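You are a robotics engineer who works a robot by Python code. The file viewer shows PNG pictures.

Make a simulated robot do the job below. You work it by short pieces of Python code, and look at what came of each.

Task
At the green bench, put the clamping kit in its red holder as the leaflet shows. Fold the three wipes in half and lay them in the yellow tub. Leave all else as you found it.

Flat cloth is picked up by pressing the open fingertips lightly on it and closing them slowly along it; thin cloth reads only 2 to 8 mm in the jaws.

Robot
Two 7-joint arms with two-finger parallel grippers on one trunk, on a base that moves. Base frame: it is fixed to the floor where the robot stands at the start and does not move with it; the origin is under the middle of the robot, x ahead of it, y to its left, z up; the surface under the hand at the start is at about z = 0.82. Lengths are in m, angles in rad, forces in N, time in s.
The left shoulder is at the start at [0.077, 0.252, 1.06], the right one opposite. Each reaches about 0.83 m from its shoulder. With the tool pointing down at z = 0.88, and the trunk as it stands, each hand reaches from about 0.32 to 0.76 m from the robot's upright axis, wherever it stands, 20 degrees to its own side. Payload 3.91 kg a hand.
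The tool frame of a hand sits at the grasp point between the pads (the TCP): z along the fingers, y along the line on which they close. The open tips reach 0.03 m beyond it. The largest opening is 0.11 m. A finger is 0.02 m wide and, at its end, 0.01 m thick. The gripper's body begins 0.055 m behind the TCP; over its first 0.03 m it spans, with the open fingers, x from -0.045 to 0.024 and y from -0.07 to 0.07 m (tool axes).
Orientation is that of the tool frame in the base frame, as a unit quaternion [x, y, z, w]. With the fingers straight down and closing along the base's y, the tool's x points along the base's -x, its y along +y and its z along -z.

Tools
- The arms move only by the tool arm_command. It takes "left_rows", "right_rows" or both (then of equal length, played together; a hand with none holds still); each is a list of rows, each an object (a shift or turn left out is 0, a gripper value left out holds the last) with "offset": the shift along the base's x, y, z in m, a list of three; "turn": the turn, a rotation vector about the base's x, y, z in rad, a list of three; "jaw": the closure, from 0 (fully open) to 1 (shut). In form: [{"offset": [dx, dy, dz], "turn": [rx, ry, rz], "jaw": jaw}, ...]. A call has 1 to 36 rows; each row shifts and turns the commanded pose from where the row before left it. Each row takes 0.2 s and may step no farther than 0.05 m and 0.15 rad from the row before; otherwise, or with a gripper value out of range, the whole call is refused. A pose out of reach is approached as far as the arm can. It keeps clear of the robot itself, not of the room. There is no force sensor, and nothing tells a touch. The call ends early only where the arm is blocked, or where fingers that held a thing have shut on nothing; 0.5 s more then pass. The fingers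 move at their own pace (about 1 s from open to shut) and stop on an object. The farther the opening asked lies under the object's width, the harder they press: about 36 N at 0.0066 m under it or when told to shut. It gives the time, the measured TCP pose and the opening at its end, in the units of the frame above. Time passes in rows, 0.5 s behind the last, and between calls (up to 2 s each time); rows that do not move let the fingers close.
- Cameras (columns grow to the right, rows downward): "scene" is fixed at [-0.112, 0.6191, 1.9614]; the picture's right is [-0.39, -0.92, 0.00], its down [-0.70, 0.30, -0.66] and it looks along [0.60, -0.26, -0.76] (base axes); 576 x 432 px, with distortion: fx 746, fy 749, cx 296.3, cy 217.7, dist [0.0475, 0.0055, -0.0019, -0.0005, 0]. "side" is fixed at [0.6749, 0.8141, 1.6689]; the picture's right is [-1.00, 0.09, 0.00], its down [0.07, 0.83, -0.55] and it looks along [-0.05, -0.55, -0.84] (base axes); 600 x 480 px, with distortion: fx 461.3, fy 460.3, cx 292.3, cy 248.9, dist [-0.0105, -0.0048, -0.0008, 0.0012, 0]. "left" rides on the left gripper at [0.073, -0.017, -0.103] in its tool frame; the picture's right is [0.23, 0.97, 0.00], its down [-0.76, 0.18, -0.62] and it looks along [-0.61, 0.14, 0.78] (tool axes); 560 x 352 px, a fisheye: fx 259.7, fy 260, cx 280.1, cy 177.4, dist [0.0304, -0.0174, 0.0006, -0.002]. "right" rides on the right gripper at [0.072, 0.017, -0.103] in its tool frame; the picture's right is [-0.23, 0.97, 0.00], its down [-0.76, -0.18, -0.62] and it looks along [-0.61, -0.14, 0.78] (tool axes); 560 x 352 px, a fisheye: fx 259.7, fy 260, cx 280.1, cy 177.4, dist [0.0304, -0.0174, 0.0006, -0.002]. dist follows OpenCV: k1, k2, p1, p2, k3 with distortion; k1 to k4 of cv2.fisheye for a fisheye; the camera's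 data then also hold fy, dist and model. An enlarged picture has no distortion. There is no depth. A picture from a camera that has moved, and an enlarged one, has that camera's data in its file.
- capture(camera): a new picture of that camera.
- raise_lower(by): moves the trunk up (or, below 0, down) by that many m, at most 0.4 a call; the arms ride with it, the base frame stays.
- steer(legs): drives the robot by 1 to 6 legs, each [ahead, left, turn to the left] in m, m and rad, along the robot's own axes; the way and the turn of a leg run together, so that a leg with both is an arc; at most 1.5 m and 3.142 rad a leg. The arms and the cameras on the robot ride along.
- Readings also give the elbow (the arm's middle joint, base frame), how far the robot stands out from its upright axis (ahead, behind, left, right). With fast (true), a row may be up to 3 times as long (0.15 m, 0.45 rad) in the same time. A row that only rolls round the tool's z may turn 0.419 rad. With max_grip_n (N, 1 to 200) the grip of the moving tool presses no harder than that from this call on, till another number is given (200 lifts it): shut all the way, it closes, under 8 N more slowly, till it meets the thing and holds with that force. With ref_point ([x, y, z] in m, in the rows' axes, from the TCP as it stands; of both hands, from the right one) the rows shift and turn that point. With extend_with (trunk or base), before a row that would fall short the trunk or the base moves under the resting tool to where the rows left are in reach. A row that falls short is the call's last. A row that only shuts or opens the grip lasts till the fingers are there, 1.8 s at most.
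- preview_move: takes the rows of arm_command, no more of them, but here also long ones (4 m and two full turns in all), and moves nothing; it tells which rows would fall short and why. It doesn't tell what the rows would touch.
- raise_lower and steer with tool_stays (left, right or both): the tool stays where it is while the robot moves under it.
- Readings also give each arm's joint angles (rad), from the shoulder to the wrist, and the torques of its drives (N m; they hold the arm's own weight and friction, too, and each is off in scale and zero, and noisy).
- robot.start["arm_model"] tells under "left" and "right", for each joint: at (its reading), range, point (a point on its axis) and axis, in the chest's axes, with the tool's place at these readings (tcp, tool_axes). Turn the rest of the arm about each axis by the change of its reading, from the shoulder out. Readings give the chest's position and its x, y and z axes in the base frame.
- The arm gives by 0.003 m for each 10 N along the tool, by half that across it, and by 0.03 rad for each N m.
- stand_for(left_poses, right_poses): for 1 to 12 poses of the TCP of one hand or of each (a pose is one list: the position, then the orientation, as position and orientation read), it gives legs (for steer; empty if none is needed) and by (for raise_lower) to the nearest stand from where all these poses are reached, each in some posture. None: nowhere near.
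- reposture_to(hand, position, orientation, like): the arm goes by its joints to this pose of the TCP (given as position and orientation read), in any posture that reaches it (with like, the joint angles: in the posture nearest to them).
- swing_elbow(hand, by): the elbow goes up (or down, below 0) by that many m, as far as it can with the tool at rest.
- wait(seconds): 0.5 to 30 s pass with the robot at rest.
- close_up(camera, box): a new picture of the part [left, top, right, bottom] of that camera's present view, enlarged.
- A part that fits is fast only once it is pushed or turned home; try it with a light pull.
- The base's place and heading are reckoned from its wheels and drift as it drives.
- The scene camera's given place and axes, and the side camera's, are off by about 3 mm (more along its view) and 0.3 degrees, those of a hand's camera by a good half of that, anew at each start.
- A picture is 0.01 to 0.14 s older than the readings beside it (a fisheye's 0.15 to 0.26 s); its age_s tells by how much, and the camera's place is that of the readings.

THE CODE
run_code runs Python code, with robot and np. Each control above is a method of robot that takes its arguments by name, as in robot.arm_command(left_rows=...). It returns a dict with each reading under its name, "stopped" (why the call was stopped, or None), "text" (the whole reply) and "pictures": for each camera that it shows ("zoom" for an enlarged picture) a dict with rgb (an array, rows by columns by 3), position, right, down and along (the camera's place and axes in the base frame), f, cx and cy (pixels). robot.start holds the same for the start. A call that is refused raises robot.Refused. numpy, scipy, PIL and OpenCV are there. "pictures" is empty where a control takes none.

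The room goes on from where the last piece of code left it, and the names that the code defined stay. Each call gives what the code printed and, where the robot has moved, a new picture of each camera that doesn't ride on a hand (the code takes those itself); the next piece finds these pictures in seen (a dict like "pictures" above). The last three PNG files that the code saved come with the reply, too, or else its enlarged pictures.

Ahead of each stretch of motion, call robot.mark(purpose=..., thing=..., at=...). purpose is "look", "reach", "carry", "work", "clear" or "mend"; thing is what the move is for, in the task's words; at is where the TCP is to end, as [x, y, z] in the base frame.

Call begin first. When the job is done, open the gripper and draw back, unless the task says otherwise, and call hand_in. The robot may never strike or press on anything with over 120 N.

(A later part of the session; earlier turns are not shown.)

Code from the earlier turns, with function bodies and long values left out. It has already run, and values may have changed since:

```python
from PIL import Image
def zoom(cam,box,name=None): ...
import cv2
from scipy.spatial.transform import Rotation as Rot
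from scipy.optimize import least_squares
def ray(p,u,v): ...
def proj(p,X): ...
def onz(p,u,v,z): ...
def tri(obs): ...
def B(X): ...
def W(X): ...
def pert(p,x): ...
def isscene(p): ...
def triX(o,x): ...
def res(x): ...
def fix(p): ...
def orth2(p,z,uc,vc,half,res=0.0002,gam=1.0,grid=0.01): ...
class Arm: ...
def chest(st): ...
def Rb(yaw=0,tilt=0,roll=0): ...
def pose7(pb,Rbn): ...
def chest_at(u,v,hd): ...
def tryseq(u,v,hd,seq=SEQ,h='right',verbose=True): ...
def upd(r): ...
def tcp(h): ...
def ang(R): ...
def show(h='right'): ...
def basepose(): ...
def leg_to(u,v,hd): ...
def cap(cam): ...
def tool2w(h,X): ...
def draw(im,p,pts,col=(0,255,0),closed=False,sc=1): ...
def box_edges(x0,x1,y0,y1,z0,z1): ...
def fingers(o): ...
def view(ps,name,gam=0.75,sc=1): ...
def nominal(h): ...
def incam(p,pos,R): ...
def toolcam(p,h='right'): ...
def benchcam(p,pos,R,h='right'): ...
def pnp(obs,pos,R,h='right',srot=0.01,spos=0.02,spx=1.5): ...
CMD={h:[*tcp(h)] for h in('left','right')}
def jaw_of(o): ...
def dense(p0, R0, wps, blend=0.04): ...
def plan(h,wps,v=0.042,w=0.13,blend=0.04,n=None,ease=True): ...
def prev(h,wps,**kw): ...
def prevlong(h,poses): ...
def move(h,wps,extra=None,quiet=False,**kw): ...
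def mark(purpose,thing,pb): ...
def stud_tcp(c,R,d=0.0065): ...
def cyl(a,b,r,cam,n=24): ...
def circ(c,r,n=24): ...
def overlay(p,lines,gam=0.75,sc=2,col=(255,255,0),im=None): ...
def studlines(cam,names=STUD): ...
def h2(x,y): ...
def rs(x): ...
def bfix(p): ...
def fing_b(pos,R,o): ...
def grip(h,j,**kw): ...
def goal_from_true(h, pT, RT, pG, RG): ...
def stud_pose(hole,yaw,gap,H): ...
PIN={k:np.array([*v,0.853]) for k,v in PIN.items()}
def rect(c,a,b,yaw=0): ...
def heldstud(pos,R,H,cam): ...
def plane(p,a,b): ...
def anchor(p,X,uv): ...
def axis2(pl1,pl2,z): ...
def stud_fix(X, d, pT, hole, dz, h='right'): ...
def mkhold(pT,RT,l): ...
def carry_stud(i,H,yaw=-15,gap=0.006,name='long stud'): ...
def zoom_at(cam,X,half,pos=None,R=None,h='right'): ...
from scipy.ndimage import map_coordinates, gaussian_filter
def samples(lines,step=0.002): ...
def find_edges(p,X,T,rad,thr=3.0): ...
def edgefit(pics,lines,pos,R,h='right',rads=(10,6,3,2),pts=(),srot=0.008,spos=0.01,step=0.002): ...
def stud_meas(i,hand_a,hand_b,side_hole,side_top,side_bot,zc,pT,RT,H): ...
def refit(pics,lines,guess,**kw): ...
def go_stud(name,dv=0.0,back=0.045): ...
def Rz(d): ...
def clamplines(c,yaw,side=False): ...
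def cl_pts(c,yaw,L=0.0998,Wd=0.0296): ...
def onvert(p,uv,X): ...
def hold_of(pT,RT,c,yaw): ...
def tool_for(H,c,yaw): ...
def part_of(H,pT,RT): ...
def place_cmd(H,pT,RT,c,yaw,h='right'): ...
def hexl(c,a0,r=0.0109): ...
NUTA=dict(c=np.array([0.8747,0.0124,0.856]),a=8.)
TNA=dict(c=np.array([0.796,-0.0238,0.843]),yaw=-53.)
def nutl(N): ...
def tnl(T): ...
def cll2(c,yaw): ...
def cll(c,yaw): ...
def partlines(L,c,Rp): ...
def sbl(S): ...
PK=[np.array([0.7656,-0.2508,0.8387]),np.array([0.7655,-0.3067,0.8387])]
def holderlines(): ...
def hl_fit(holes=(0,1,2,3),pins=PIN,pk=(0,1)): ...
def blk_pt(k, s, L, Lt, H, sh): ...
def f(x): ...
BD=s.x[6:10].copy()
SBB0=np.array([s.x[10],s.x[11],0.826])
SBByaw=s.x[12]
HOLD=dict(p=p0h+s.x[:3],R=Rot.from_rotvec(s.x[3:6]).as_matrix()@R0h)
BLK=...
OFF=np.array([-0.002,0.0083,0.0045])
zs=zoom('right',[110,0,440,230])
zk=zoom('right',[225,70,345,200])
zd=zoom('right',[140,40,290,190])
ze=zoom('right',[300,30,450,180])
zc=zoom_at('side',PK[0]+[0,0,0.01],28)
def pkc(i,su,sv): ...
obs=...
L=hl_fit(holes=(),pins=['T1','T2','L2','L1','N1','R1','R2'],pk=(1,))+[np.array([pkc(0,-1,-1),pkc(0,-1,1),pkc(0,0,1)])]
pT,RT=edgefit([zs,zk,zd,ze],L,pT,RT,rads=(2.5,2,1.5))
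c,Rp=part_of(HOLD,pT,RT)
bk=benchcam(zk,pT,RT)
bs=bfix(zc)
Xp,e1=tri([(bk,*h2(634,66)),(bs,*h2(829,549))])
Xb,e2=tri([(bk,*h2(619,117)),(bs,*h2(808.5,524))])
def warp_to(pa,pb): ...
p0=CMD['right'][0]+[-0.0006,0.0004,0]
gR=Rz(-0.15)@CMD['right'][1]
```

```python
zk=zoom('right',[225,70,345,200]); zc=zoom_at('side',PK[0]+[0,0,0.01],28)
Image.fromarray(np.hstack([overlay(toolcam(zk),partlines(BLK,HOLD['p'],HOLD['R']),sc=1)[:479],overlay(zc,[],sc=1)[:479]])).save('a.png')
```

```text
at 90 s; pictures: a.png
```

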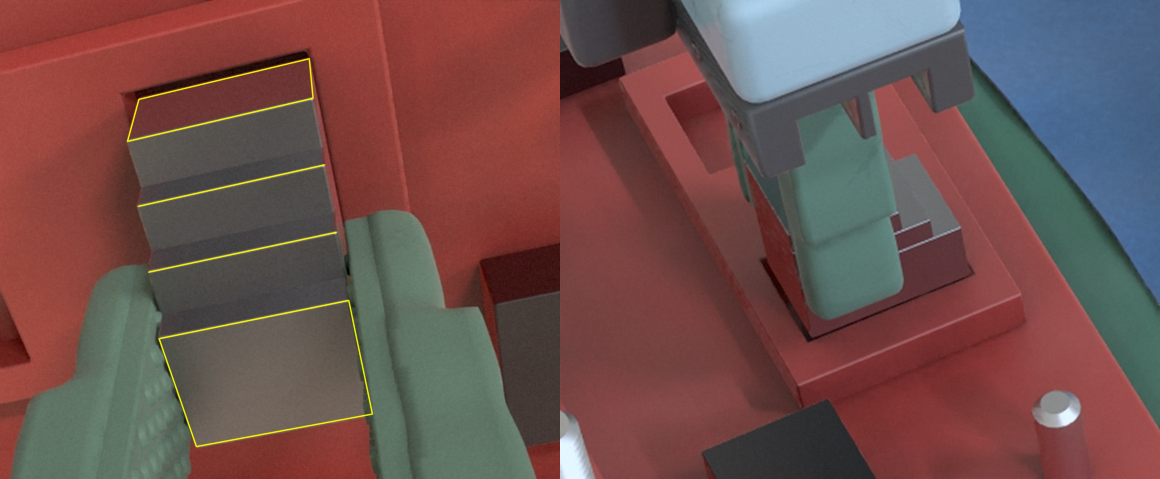

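```python
zf=zoom('right',[235,68,305,112]); view([zf],'a.png',0.6,2)
zc=zoom_at('side',PK[0]+[0,0.005,0.003],17); view([zc],'b.png',0.6,2)
```

```text
at 90 s; pictures: a.png, b.png
```

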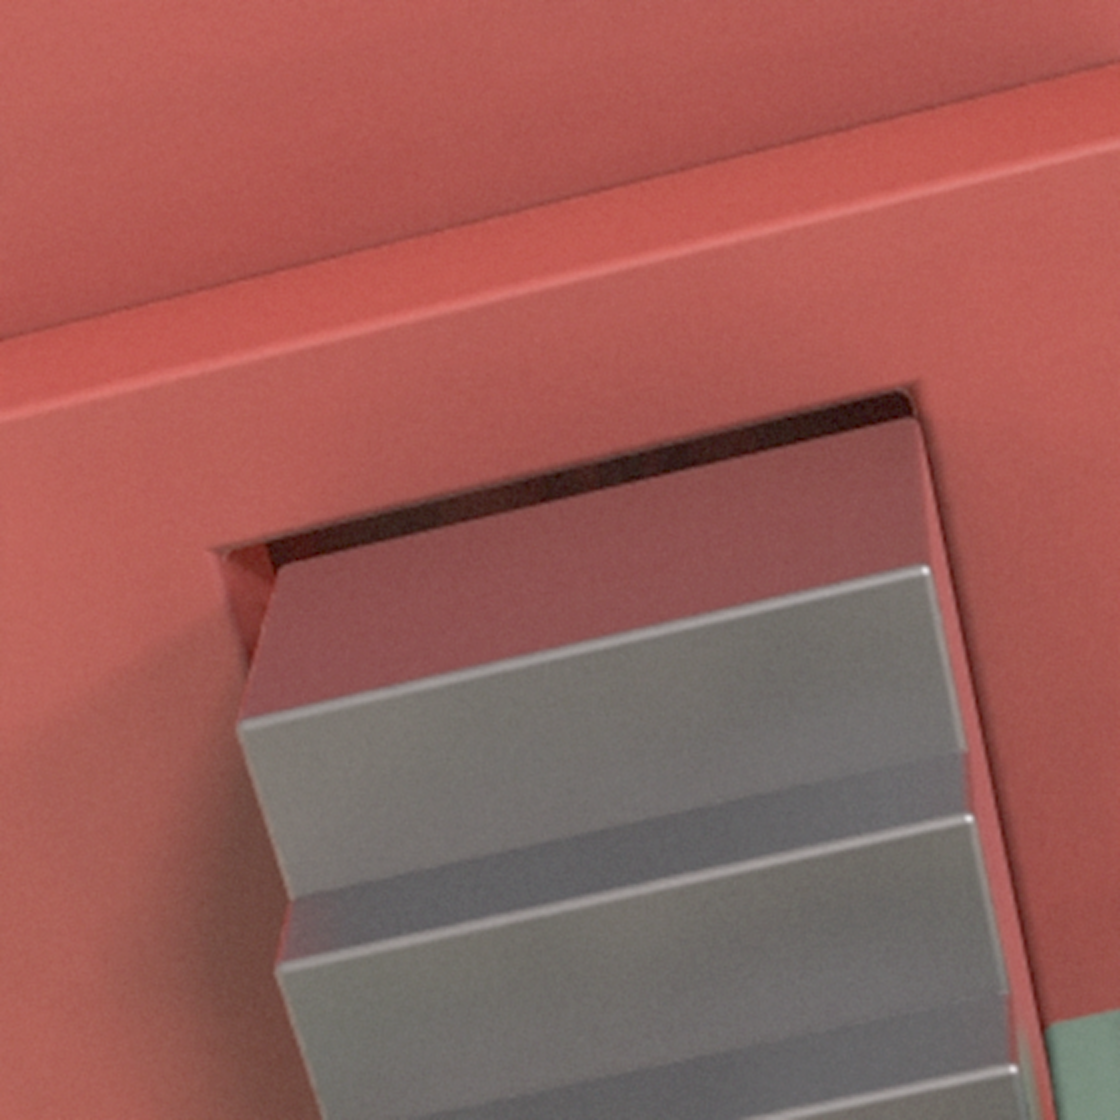

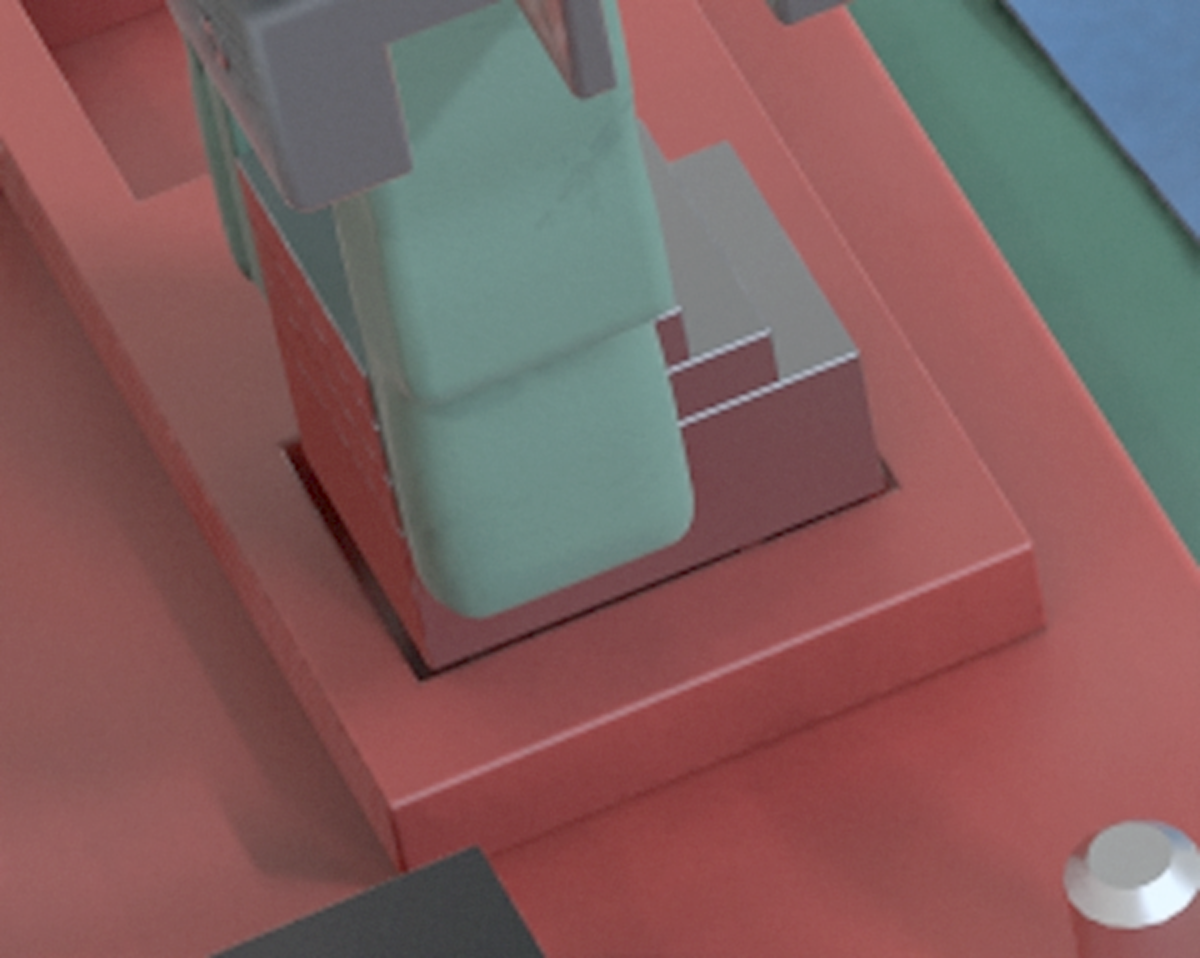

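```python
p0=CMD['right'][0].copy()
mark('work','step block',p0+[0,-0.0012,-0.008])
move('right',[(p0+[0,-0.0012,0.0010],None),(p0+[0,-0.0012,-0.003],None)],v=0.003,blend=0.0003)
```

```text
right t=90.8 tcp [ 0.7748 -0.2593  0.8759] yaw/tilt/roll [-0.6  0.3 -0.7] open 0.0249 elbow [ 0.48 -0.37  1.06] q [ 2.    1.58 -1.42  1.7  -1.58  1.59 -2.67]
   vs cmd mm [-0.1  0.2 -0.1] deg [-0.14 -0.22 -0.33]
at 91 s; pictures: scene, side
```

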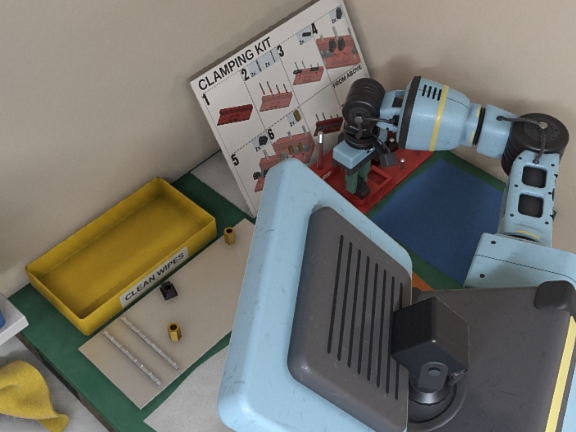

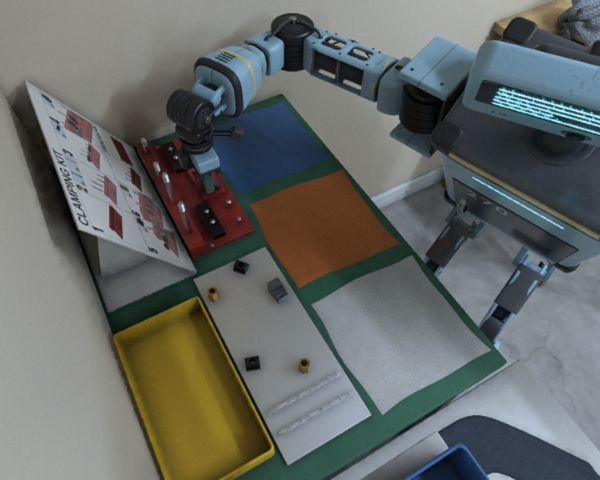

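```python
zf=zoom('right',[235,68,305,112]); zc=zoom_at('side',PK[0]+[0,0.005,0.003],17)
Image.fromarray(np.hstack([overlay(zf,[],sc=1)[:479],overlay(zc,[],sc=1)[:479]])).save('a.png')
```

```text
at 91 s; pictures: a.png
```

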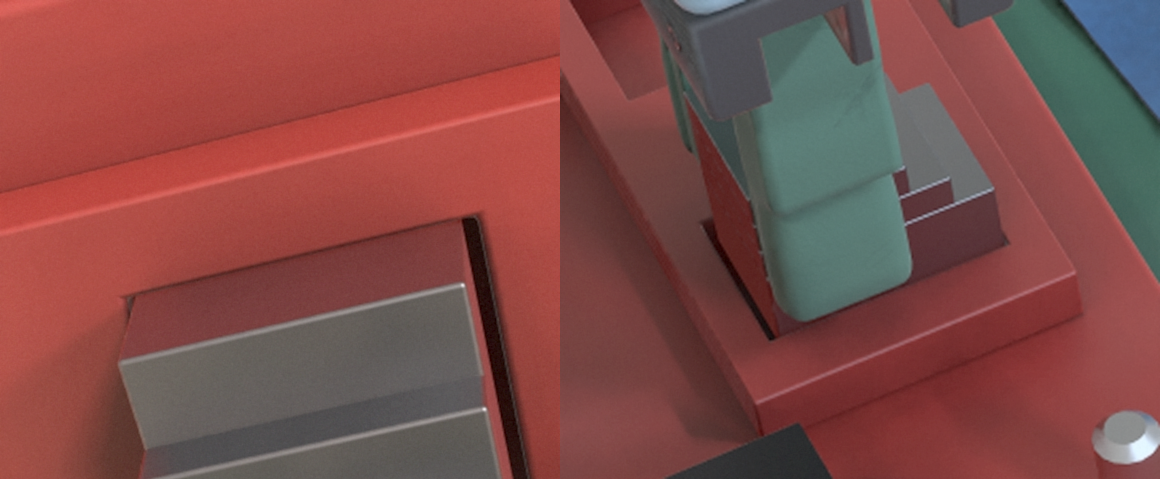

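```python
move('right',[(CMD['right'][0]+[0,0,-0.006],None)],v=0.006)
mark('clear','step block',CMD['right'][0]+[0,0,0.05])
grip('right',jaw_of(0.036))
RG=Rb(SBByaw-180); gT=np.r_[(SBB0+Rz(SBByaw)@[-0.007,0,0])[:2],0.8725]
OFF=np.array([-0.003,0.0075,0.005]); gp=gT-OFF; p,R=CMD['right']
wps=[(p+[0,0,0.06],None),(gp+[0,-0.01,0.07],RG),(gp+[0,0,0.028],RG)]
prev('right',wps,blend=[0.03,0.03],w=0.14)
mark('reach','step block',gp); move('right',wps,blend=[0.03,0.03],w=0.14)
```

```text
right t=91.7 tcp [ 0.7748 -0.2593  0.8703] yaw/tilt/roll [-0.6  0.4 -0.7] open 0.0249 elbow [ 0.48 -0.37  1.06] q [ 1.99  1.58 -1.43  1.7  -1.58  1.57 -2.67]
   vs cmd mm [-0.1  0.3  0.3] deg [-0.17 -0.33 -0.33]
right t=92.3 tcp [ 0.7749 -0.2593  0.8704] yaw/tilt/roll [-0.6  0.3 -0.7] open 0.0357 elbow [ 0.48 -0.37  1.06] q [ 1.99  1.58 -1.43  1.7  -1.58  1.57 -2.67]
15 rows: every row is in reach
right t=95.9 tcp [0.7606 0.0548 0.8953] yaw/tilt/roll [-82.4   0.1   0.1] open 0.0357 elbow [ 0.64 -0.23  1.05] q [ 2.07  0.94 -1.4   1.88 -1.58  1.69 -0.44]
   vs cmd mm [-0.3  0.7 -0.2] deg [-0.09 -0.07 -0.09]
at 96 s; pictures: scene, side
```

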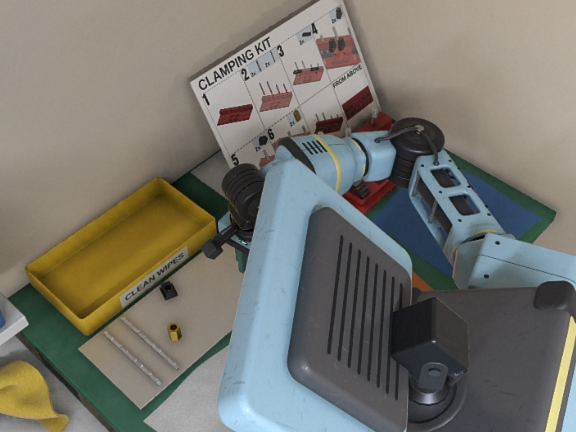

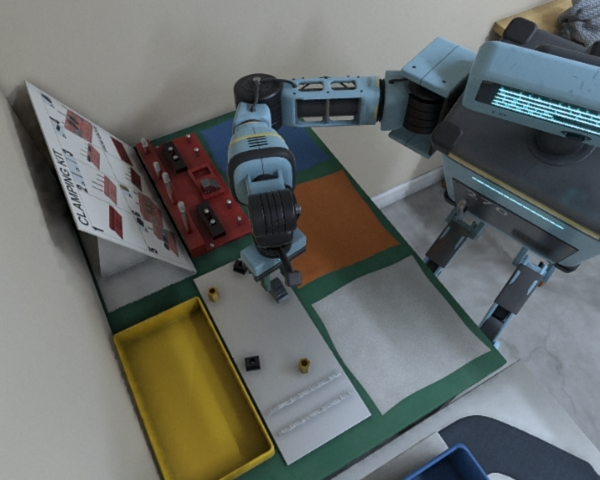

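```python
zs=zoom('right',[150,20,420,230]); zk=zoom('right',[225,60,345,190])
L=partlines(BLK,SBB0,Rz(SBByaw))
pT,RT=edgefit([zs,zk],L+tnl(TNA),tcp('right')[0]+OFF,tcp('right')[1],rads=(10,6,3,2),srot=0.004)
print(pT,ang(RT),'OFF',pT-CMD['right'][0],'to go',(gT-pT)*1000)
zc=zoom_at('side',PK[0]+[0,0,0.01],40)
Image.fromarray(np.hstack([overlay(benchcam(zk,pT,RT),L,sc=1)[:479],overlay(bfix(zc),partlines(BLK,PK[0]-[0,0,0.0095],Rz(180)),sc=1)[:479]])).save('a.png')
```

```text
edgefit d [-1.01 -0.25  1.98] rot [-0.09 -0.9   0.87] n 223 inl 200 med 0.23
[0.7566 0.0621 0.9023] [-81.5   0.3   0.9] OFF [-0.0043  0.0079  0.0068] to go [  1.2961  -0.4048 -29.7798]
at 96 s; pictures: a.png
```

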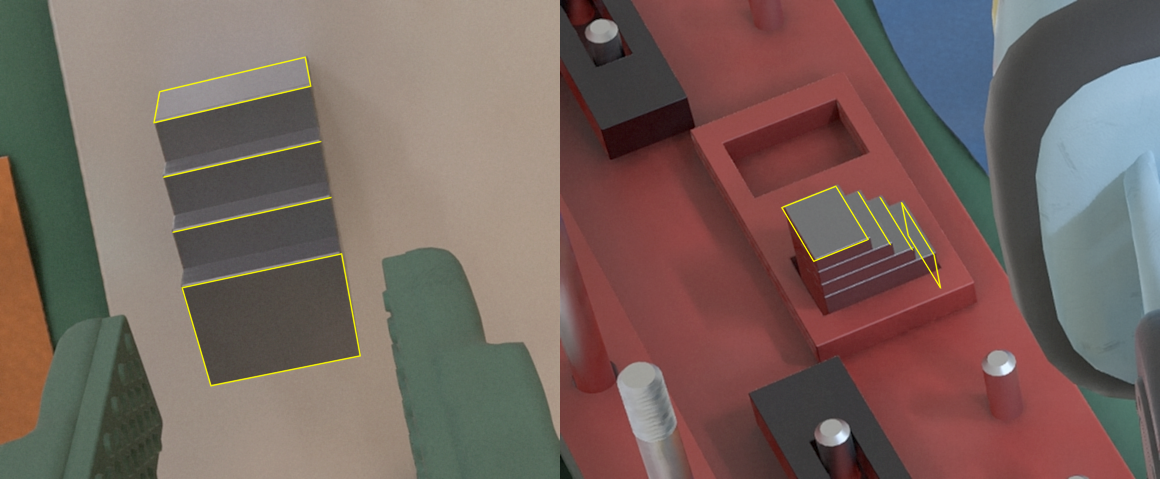

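```python
gp=CMD['right'][0]+(gT-pT)+[0,0,0.0005]; gR=Rz(-0.7)@CMD['right'][1]
move('right',[(gp,gR)],v=0.015); grip('right',1.0)
```

```text
right t=97.1 tcp [0.762  0.0543 0.8666] yaw/tilt/roll [-82.9   0.3   0. ] open 0.0357 elbow [ 0.64 -0.23  1.04] q [ 2.01  0.94 -1.42  1.87 -1.62  1.64 -0.44]
   vs cmd mm [-0.2  0.5  0.4] deg [-0.25 -0.04  0.1 ]
right t=97.7 tcp [0.7619 0.0542 0.8665] yaw/tilt/roll [-82.9   0.1   0.1] open 0.0249 elbow [ 0.64 -0.23  1.04] q [ 2.01  0.94 -1.42  1.87 -1.63  1.64 -0.44]
at 98 s; pictures: scene, side
```

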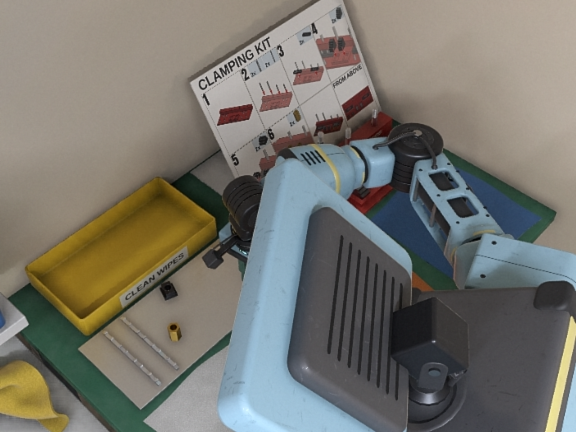

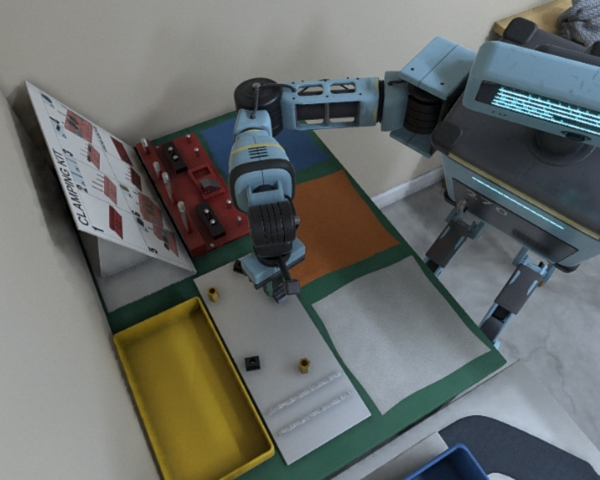

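```python
zs=zoom('right',[170,40,400,230]); zk=zoom('right',[225,70,345,200])
L=partlines(BLK,SBB0,Rz(SBByaw))
pT,RT=edgefit([zs,zk],L,gT,RG,rads=(10,6,3,2,1.5),srot=0.002)
HOLD=hold_of(pT,RT,SBB0,SBByaw); print(pT,ang(RT),HOLD)
Image.fromarray(overlay(toolcam(zk),partlines(BLK,HOLD['p'],HOLD['R']))).save('a.png')
pG,RG2=tool_for(HOLD,PK[1]+[0,0,0.004],180); print(pG,ang(RG2))
OFF=np.array([-0.0018,0.0090,0.005]); gp=pG-OFF; p=CMD['right'][0]
wps=[(p+[0,0,0.075],None),(gp+[0,0.02,0.055],RG2),(gp+[0,0,0.025],RG2),(gp,RG2)]
prev('right',wps,blend=[0.035,0.025,0.015],w=0.14)
```

```text
edgefit d [ 0.26 -0.32  0.37] rot [-0.12 -0.3   0.01] n 182 inl 164 med 0.21
[0.7582 0.0613 0.8729] [-82.3   0.2   0.3] {'p': array([ 0.0075, -0.0004,  0.0468]), 'R': array([[ 1.    ,  0.0001, -0.0028],
       [ 0.0001, -1.    ,  0.0049],
       [-0.0028, -0.0049, -1.    ]])}
[ 0.7729 -0.3065  0.8896] [0.  0.2 0.3]
15 rows: every row is in reach
at 98 s; pictures: scene, side, a.png
```

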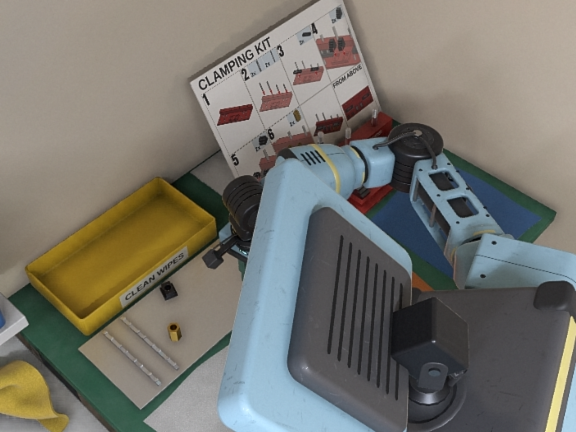

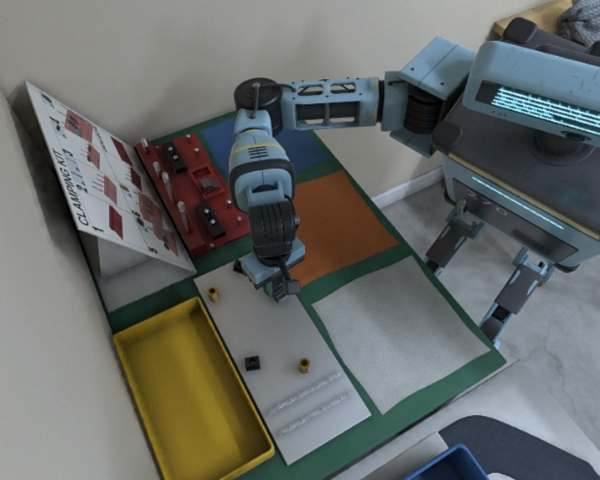

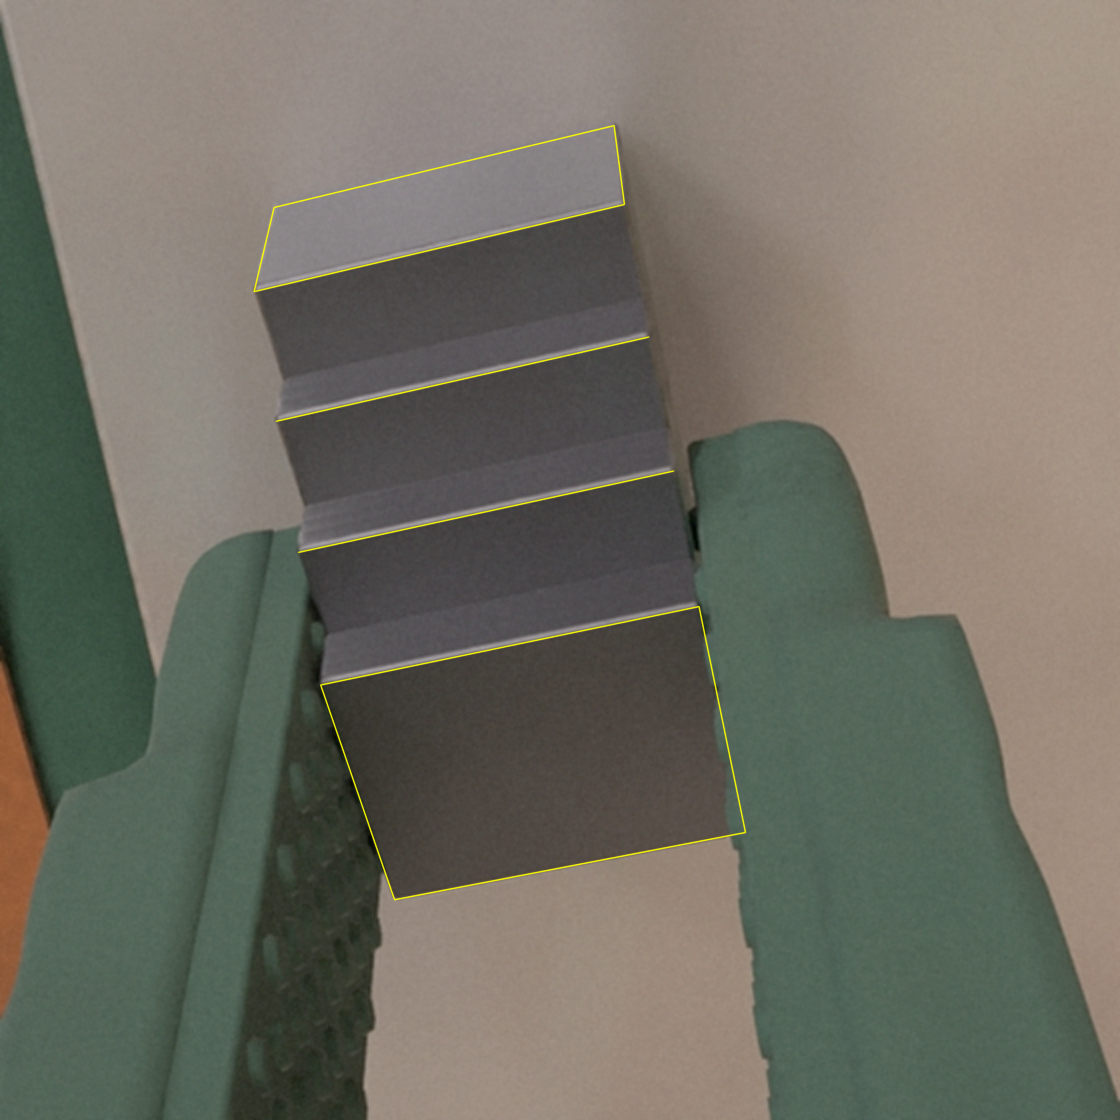

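```python
RG=RG2
mark('carry','step block',gp-[0,0,0.013]); move('right',wps,blend=[0.035,0.025,0.015],w=0.14)
```

```text
right t=101.1 tcp [ 0.7744 -0.316   0.884 ] yaw/tilt/roll [ 0.   0.4 -0.1] open 0.0249 elbow [ 0.47 -0.37  1.06] q [ 1.96  1.63 -1.36  1.58 -1.56  1.6  -2.86]
   vs cmd mm [-0.2 -0.5 -0.6] deg [-0.38 -0.29  0.01]
at 101 s; pictures: scene, side
```

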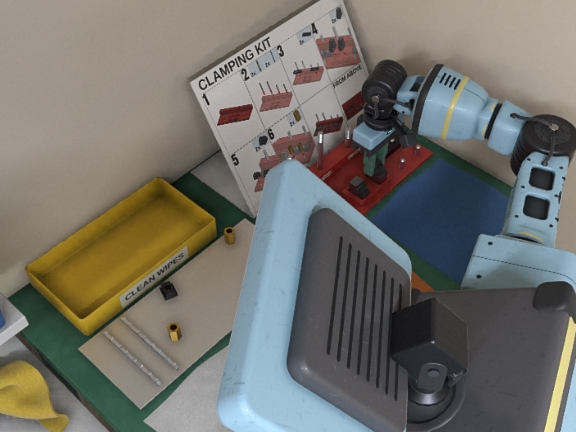

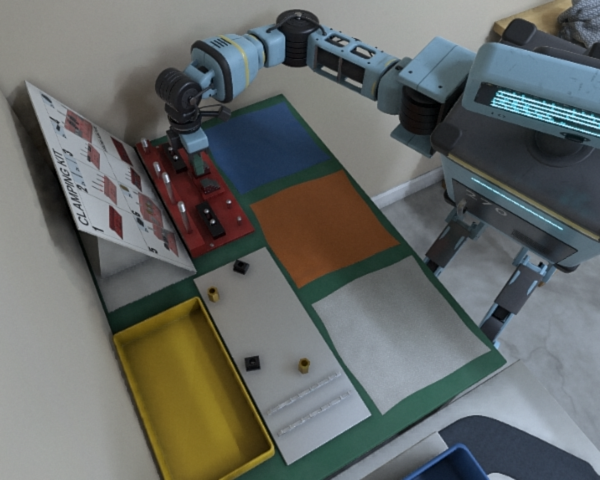

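```python
zf=zoom('right',[235,62,305,112]); view([zf],'a.png',0.6,2)
zc=zoom_at('side',PK[1]+[0,0.005,0.003],20); view([zc],'b.png',0.6,2)
zsc=zoom_at('scene',PK[1]+[0,0.0,0.003],22); view([zsc],'c.png',0.6,2)
```

```text
at 101 s; pictures: a.png, b.png, c.png
```

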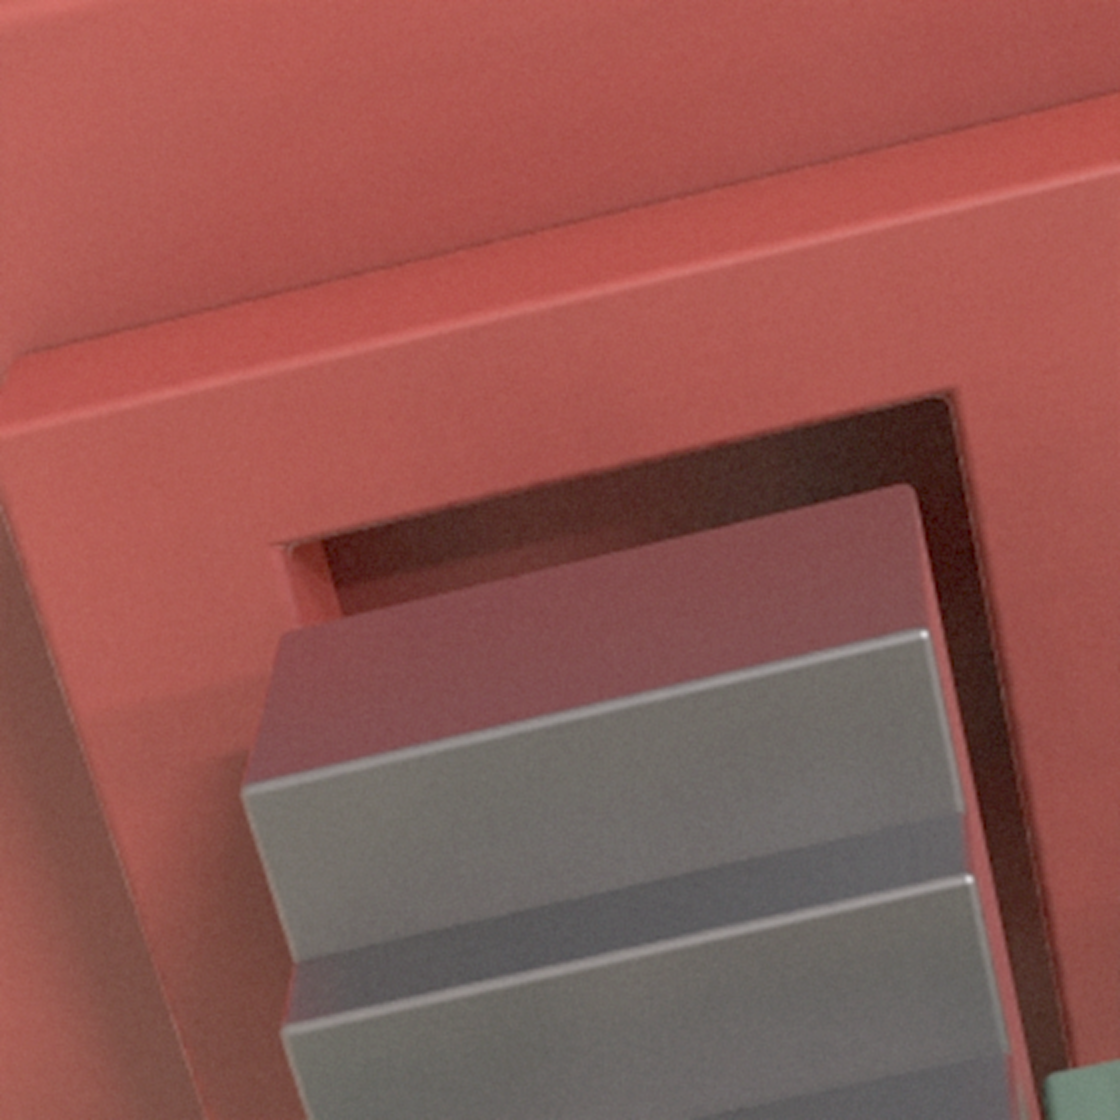

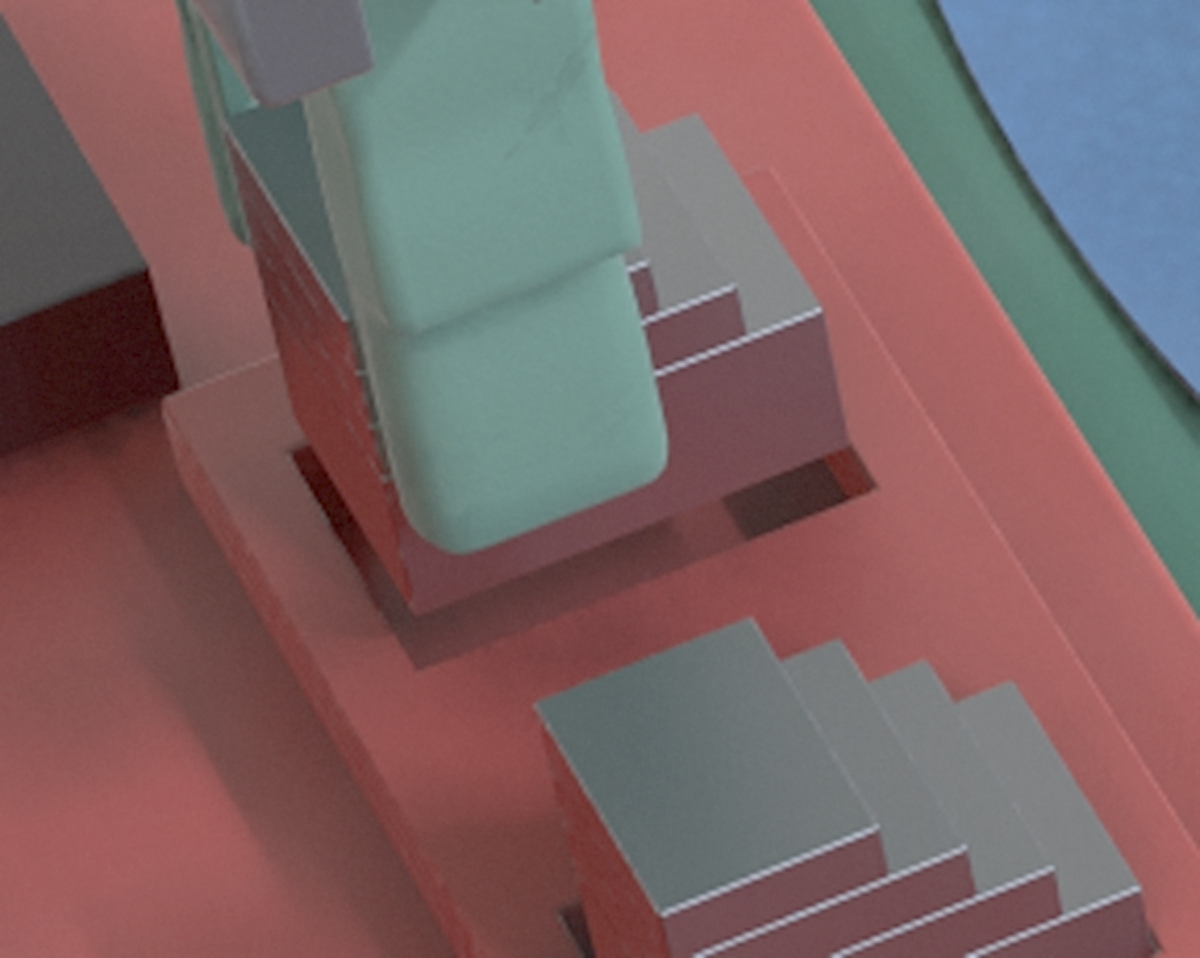

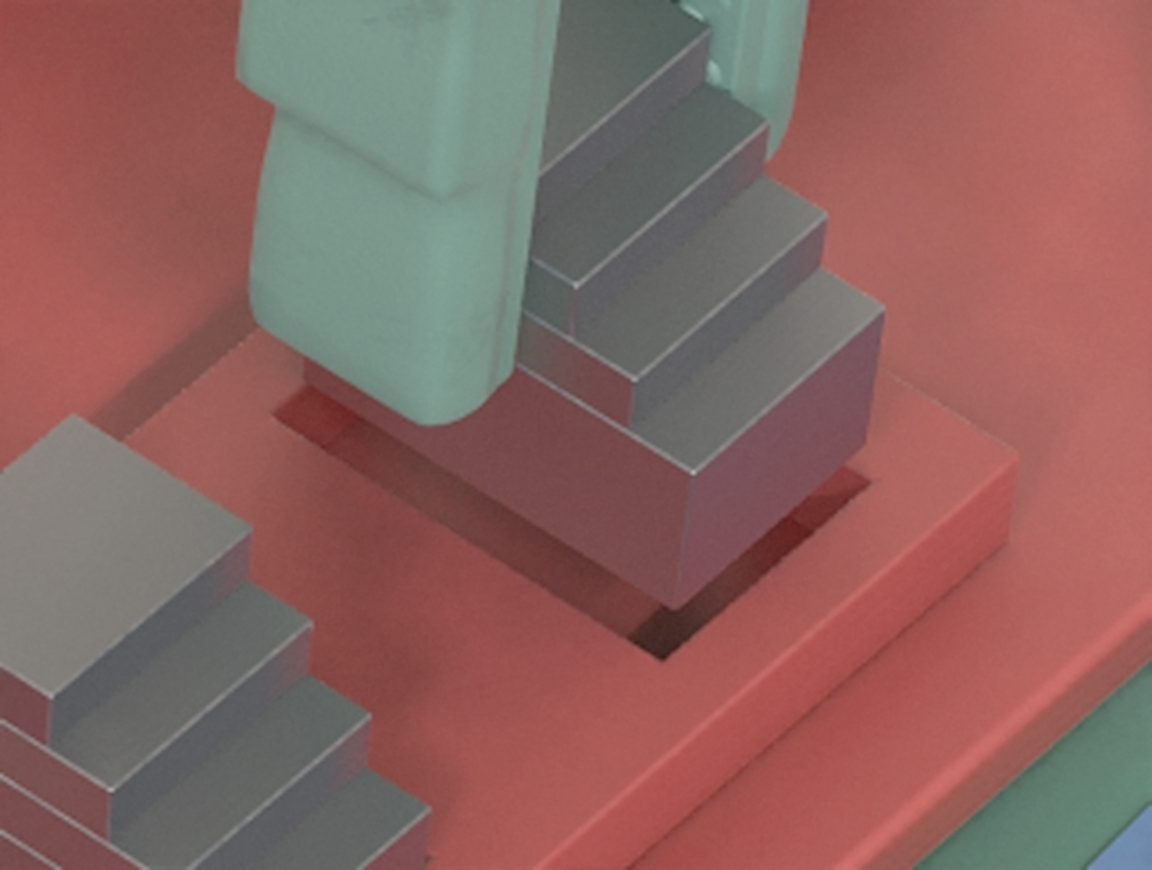

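```python
pT,RT=pnp([(zf,h2(286,545),pkc(1,-1,-1)),(zf,h2(952,393),pkc(1,-1,1))],tcp('right')[0]+OFF,tcp('right')[1],srot=0.002,spos=0.002)
bf=benchcam(zf,pT,RT); bs=bfix(zc); bn=bfix(zsc)
def rel(name,a,b):
    Xa,e1=tri([(p,*h2(*q)) for p,q in a]); Xb,e2=tri([(p,*h2(*q)) for p,q in b]); print(name,(Xb-Xa)*1000,e1,e2); return Xb-Xa
rel('FL',[(bf,(952,393)),(bs,(877,486)),(bn,(663,661))],[(bf,(913,483)),(bs,(848,446)),(bn,(677,609))])
rel('FL hand+side',[(bf,(952,393)),(bs,(877,486))],[(bf,(913,483)),(bs,(848,446))])
rel('FR',[(bf,(286,545)),(bn,(872,482))],[(bf,(285,634)),(bn,(866,442))])
rel('BL',[(bs,(418,669)),(bn,(271,416))],[(bs,(413,615)),(bn,(304,384))])
```

```text
pnp d [ 0.9143 -0.6875  0.7332] rot deg [-0.0235 -0.0015  0.0702] res [ 0.4  2.  -0.4 -1.9]
FL [ 1.2436 -2.0968  3.6106] [0.14, 0.19, 0.25] [0.63, 0.22, 0.43]
FL hand+side [ 1.4627 -1.8643  3.8104] [0.08, 0.08] [0.39, 0.39]
FR [ 1.9367 -0.6132  3.0456] [0.11, 0.11] [0.33, 0.33]
BL [-1.2734 -2.4387  3.0183] [0.1, 0.1] [0.34, 0.34]
at 101 s; pictures: none, as the robot has not moved
```

```python
p0=CMD['right'][0]+[-0.0002,0.0007,0]
move('right',[(p0+[0,0,-0.001],None),(p0+[0,0,-0.0065],None)],v=0.004,blend=0.0005)
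lag=tcp('right')[0][2]-CMD['right'][0][2]
if lag<0.0008: move('right',[(CMD['right'][0]+[0,0,-0.0072],None)],v=0.006)
```

```text
right t=102.2 tcp [ 0.7749 -0.3145  0.8777] yaw/tilt/roll [ 0.   0.4 -0.1] open 0.0249 elbow [ 0.47 -0.37  1.06] q [ 1.95  1.63 -1.37  1.58 -1.56  1.58 -2.86]
   vs cmd mm [ 0.4  0.3 -0.4] deg [-0.38 -0.29  0.01]
right t=103.2 tcp [ 0.7742 -0.3145  0.8708] yaw/tilt/roll [ 0.   0.4 -0.1] open 0.0249 elbow [ 0.47 -0.37  1.06] q [ 1.94  1.63 -1.38  1.58 -1.56  1.56 -2.85]
   vs cmd mm [-0.2  0.3 -0.1] deg [-0.38 -0.29  0.01]
at 103 s; pictures: scene, side
```

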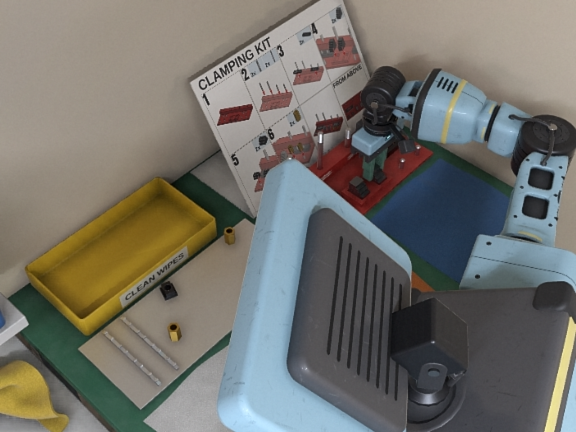

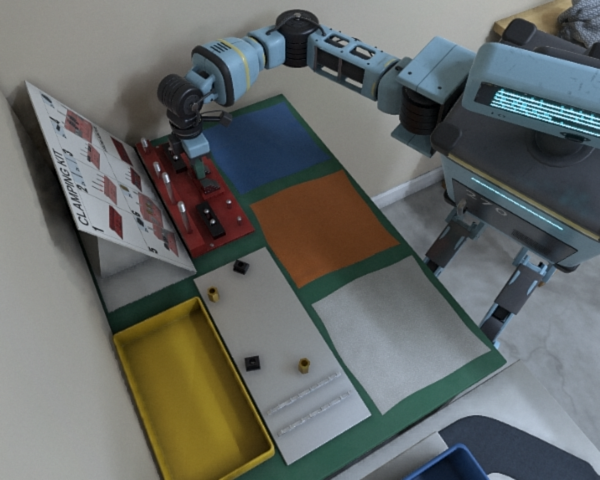

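```python
zf=zoom('right',[235,62,305,112]); zsc=zoom_at('scene',PK[1]+[0,0.01,0.003],30)
Image.fromarray(np.hstack([overlay(zf,[],sc=1)[:432],overlay(zsc,[],sc=1)[:432]])).save('a.png')
```

```text
at 103 s; pictures: a.png
```

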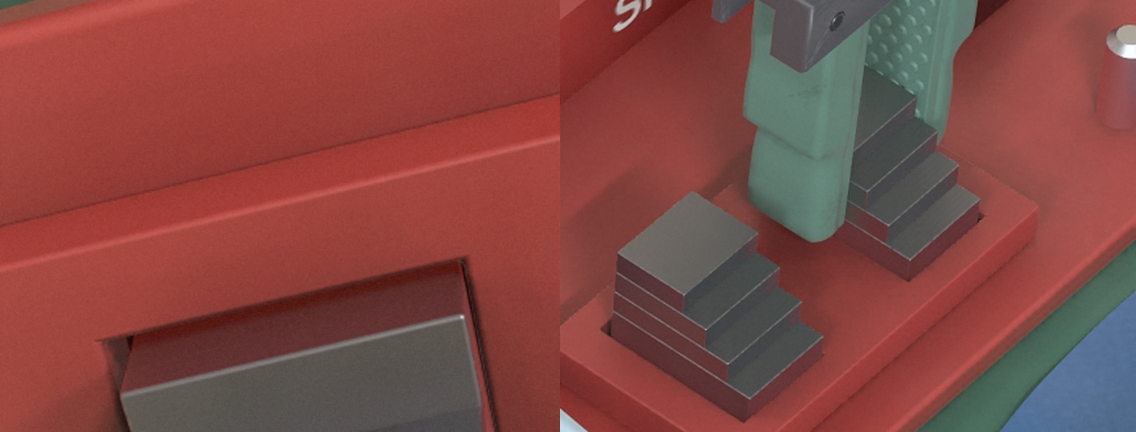

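```python
mark('clear','step block',CMD['right'][0]+[0,0,0.05])
grip('right',jaw_of(0.035))
RG=Rb(TNA['yaw']); gT=np.r_[TNA['c'][:2],0.8575]
OFF=np.array([-0.0035,0.0078,0.0055]); gp=gT-OFF; p,R=CMD['right']
wps=[(p+[0,0,0.06],None),(gp+[-0.01,-0.015,0.075],RG),(gp+[0,0,0.028],RG)]
prev('right',wps,blend=[0.03,0.03],w=0.14)
mark('reach','T-nut',gp); move('right',wps,blend=[0.03,0.03],w=0.14)
```

```text
right t=103.7 tcp [ 0.7742 -0.3142  0.8708] yaw/tilt/roll [ 0.   0.4 -0.1] open 0.0348 elbow [ 0.47 -0.37  1.06] q [ 1.94  1.63 -1.38  1.58 -1.56  1.56 -2.85]
11 rows: every row is in reach
right t=106.4 tcp [ 0.7995 -0.0304  0.8793] yaw/tilt/roll [-53.    0.3  -0.4] open 0.0348 elbow [ 0.61 -0.27  1.05] q [ 2.04  1.1  -1.4   1.78 -1.6   1.66 -1.22]
   vs cmd mm [-0.   1.2 -0.7] deg [-0.5   0.11 -0.04]
at 106 s; pictures: scene, side
```

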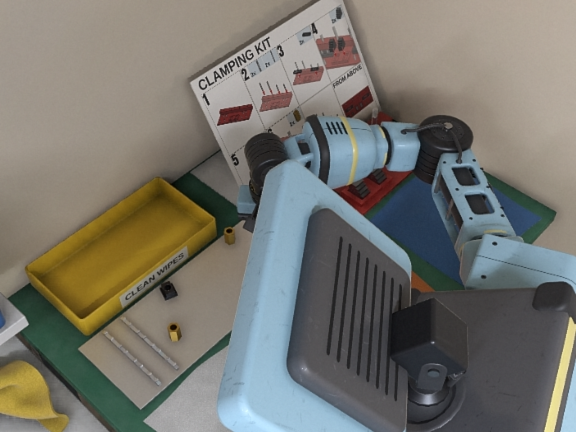

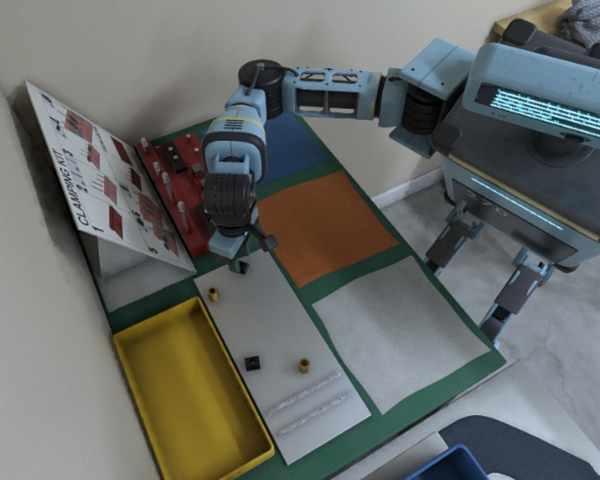

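```python
zs=zoom('right',[150,20,420,230]); zk=zoom('right',[235,70,325,160])
L=tnl(TNA)+nutl(NUTA)
pT,RT=edgefit([zs,zk],L,tcp('right')[0]+OFF,tcp('right')[1],rads=(14,8,4,2),srot=0.003,spos=0.003)
print(pT,ang(RT),'OFF',pT-CMD['right'][0],'to go',(gT-pT)*1000)
Image.fromarray(np.hstack([overlay(benchcam(zs,pT,RT),L,sc=1),overlay(benchcam(zk,pT,RT),L+[rect([*TNA['c'][:2],0.826],0.026,0.022,TNA['yaw'])],sc=1,gam=0.5)])).save('a.png')
```

```text
edgefit d [ 0.34 -3.77  0.46] rot [ 1.9  -0.01  1.01] n 154 inl 123 med 0.38
[ 0.7963 -0.0264  0.8853] [-52.   -1.2   0.8] OFF [-0.0032  0.0052  0.0053] to go [ -0.3174   2.585  -27.7647]
at 106 s; pictures: a.png
```

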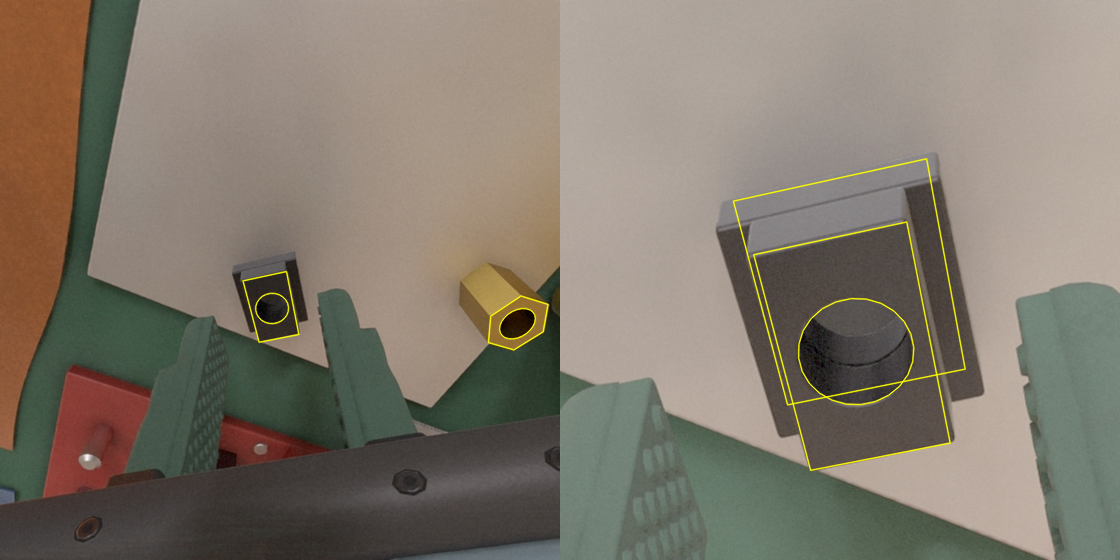

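```python
def edgefit(pics,lines,pos,R,h='right',rads=(10,6,3,2),srot=0.004,spos=0.004,step=0.002):
    X,T=samples(lines,step); x=np.zeros(6)
    for p in pics:
        if '_sm' not in p: p['_sm']=gaussian_filter(255*(p['rgb']/255.)**0.7,(0.9,0.9,0))
    def cams(x): 
        Rr=Rot.from_rotvec(x[3:]).as_matrix()@R; return [benchcam(p,pos+x[:3],Rr,h) for p in pics],Rr
    for rad in rads:
        E=[find_edges(c,X,T,rad) for c in cams(x)[0]]; fs=max(0.6,rad/4)
        def raw(x): return np.concatenate([((proj(c,X[i])-q)*n).sum(1) for c,(i,q,n) in zip(cams(x)[0],E) if len(i)])
        def f(x):
            r=raw(x); r=np.sign(r)*fs*np.sqrt(np.log1p((r/fs)**2))
            return np.r_[r/fs/np.sqrt(max(1,len(r)/25)),x[:3]/spos,x[3:]/srot]
        x=least_squares(f,x,x_scale=.003).x
    r=raw(x); print('edgefit d',np.round(x[:3]*1000,2),'rot',np.round(np.degrees(x[3:]),2),'n',len(r),'inl',int((abs(r)<1).sum()),'med',round(float(np.median(abs(r))),2))
    return pos+x[:3],cams(x)[1]
def guess(OFF,h='right'): p,R=tcp(h); return p+OFF,Rz(0.55)@R
def tnl(T): return [rect(T['c'],0.026,0.0163,T['yaw']),circ(T['c'],0.0062)]
def tnb(T): return [rect(T['c']-[0,0,0.017],0.026,0.0245,T['yaw'])[1:3]]
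L=tnl(TNA)+tnb(TNA)
pT,RT=edgefit([zs,zk],L,*guess(OFF),rads=(24,14,8,4,2),srot=0.003,spos=0.003,step=0.001)
print(pT,ang(RT),'OFF',pT-CMD['right'][0],'to go',(gT-pT)*1000)
Image.fromarray(np.hstack([overlay(benchcam(zs,pT,RT),L+nutl(NUTA),sc=1),overlay(benchcam(zk,pT,RT),L,sc=1,gam=0.5)])).save('a.png')
```

```text
edgefit d [ 0.59 -3.02 -0.97] rot [ 0.04 -0.02 -0.09] n 234 inl 157 med 0.53
[ 0.7966 -0.0256  0.8838] [-52.6   0.3  -0.3] OFF [-0.0029  0.006   0.0038] to go [ -0.5679   1.842  -26.327 ]
at 106 s; pictures: a.png
```

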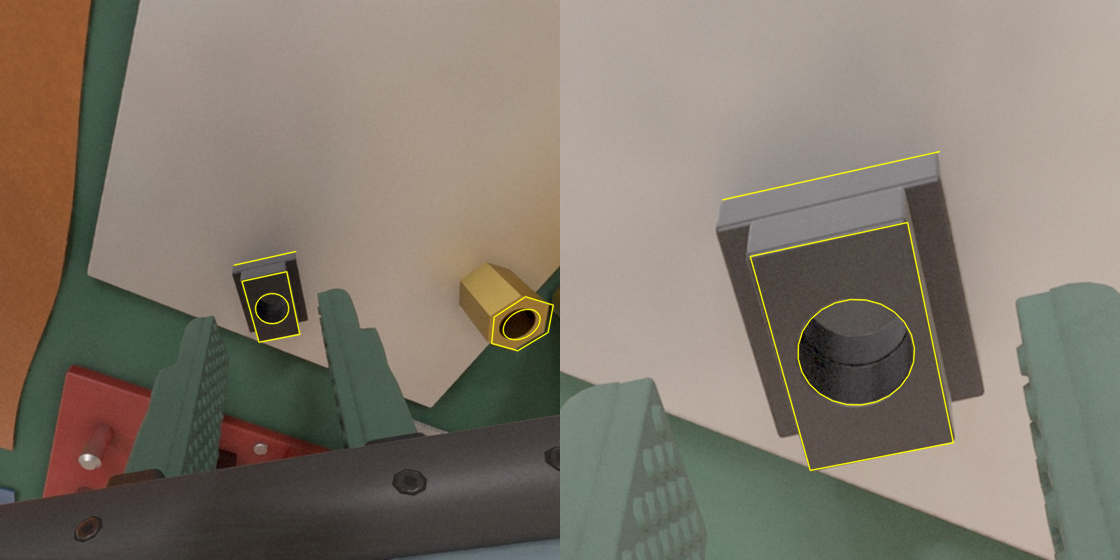

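```python
gp=CMD['right'][0]+[-0.0005,0.0013,-0.0272]; gR=Rz(-0.4)@CMD['right'][1]
move('right',[(gp,gR)],v=0.014); grip('right',1.0)
```

```text
right t=107.5 tcp [ 0.7988 -0.0303  0.8525] yaw/tilt/roll [-53.4   0.3  -0.4] open 0.0348 elbow [ 0.61 -0.27  1.03] q [ 1.99  1.1  -1.42  1.78 -1.64  1.61 -1.21]
   vs cmd mm [-0.2 -0.  -0.3] deg [-0.5   0.11 -0.  ]
right t=108.1 tcp [ 0.7988 -0.0303  0.8525] yaw/tilt/roll [-53.4   0.3  -0.4] open 0.0244 elbow [ 0.61 -0.27  1.03] q [ 1.99  1.1  -1.42  1.78 -1.64  1.61 -1.21]
at 108 s; pictures: scene, side
```

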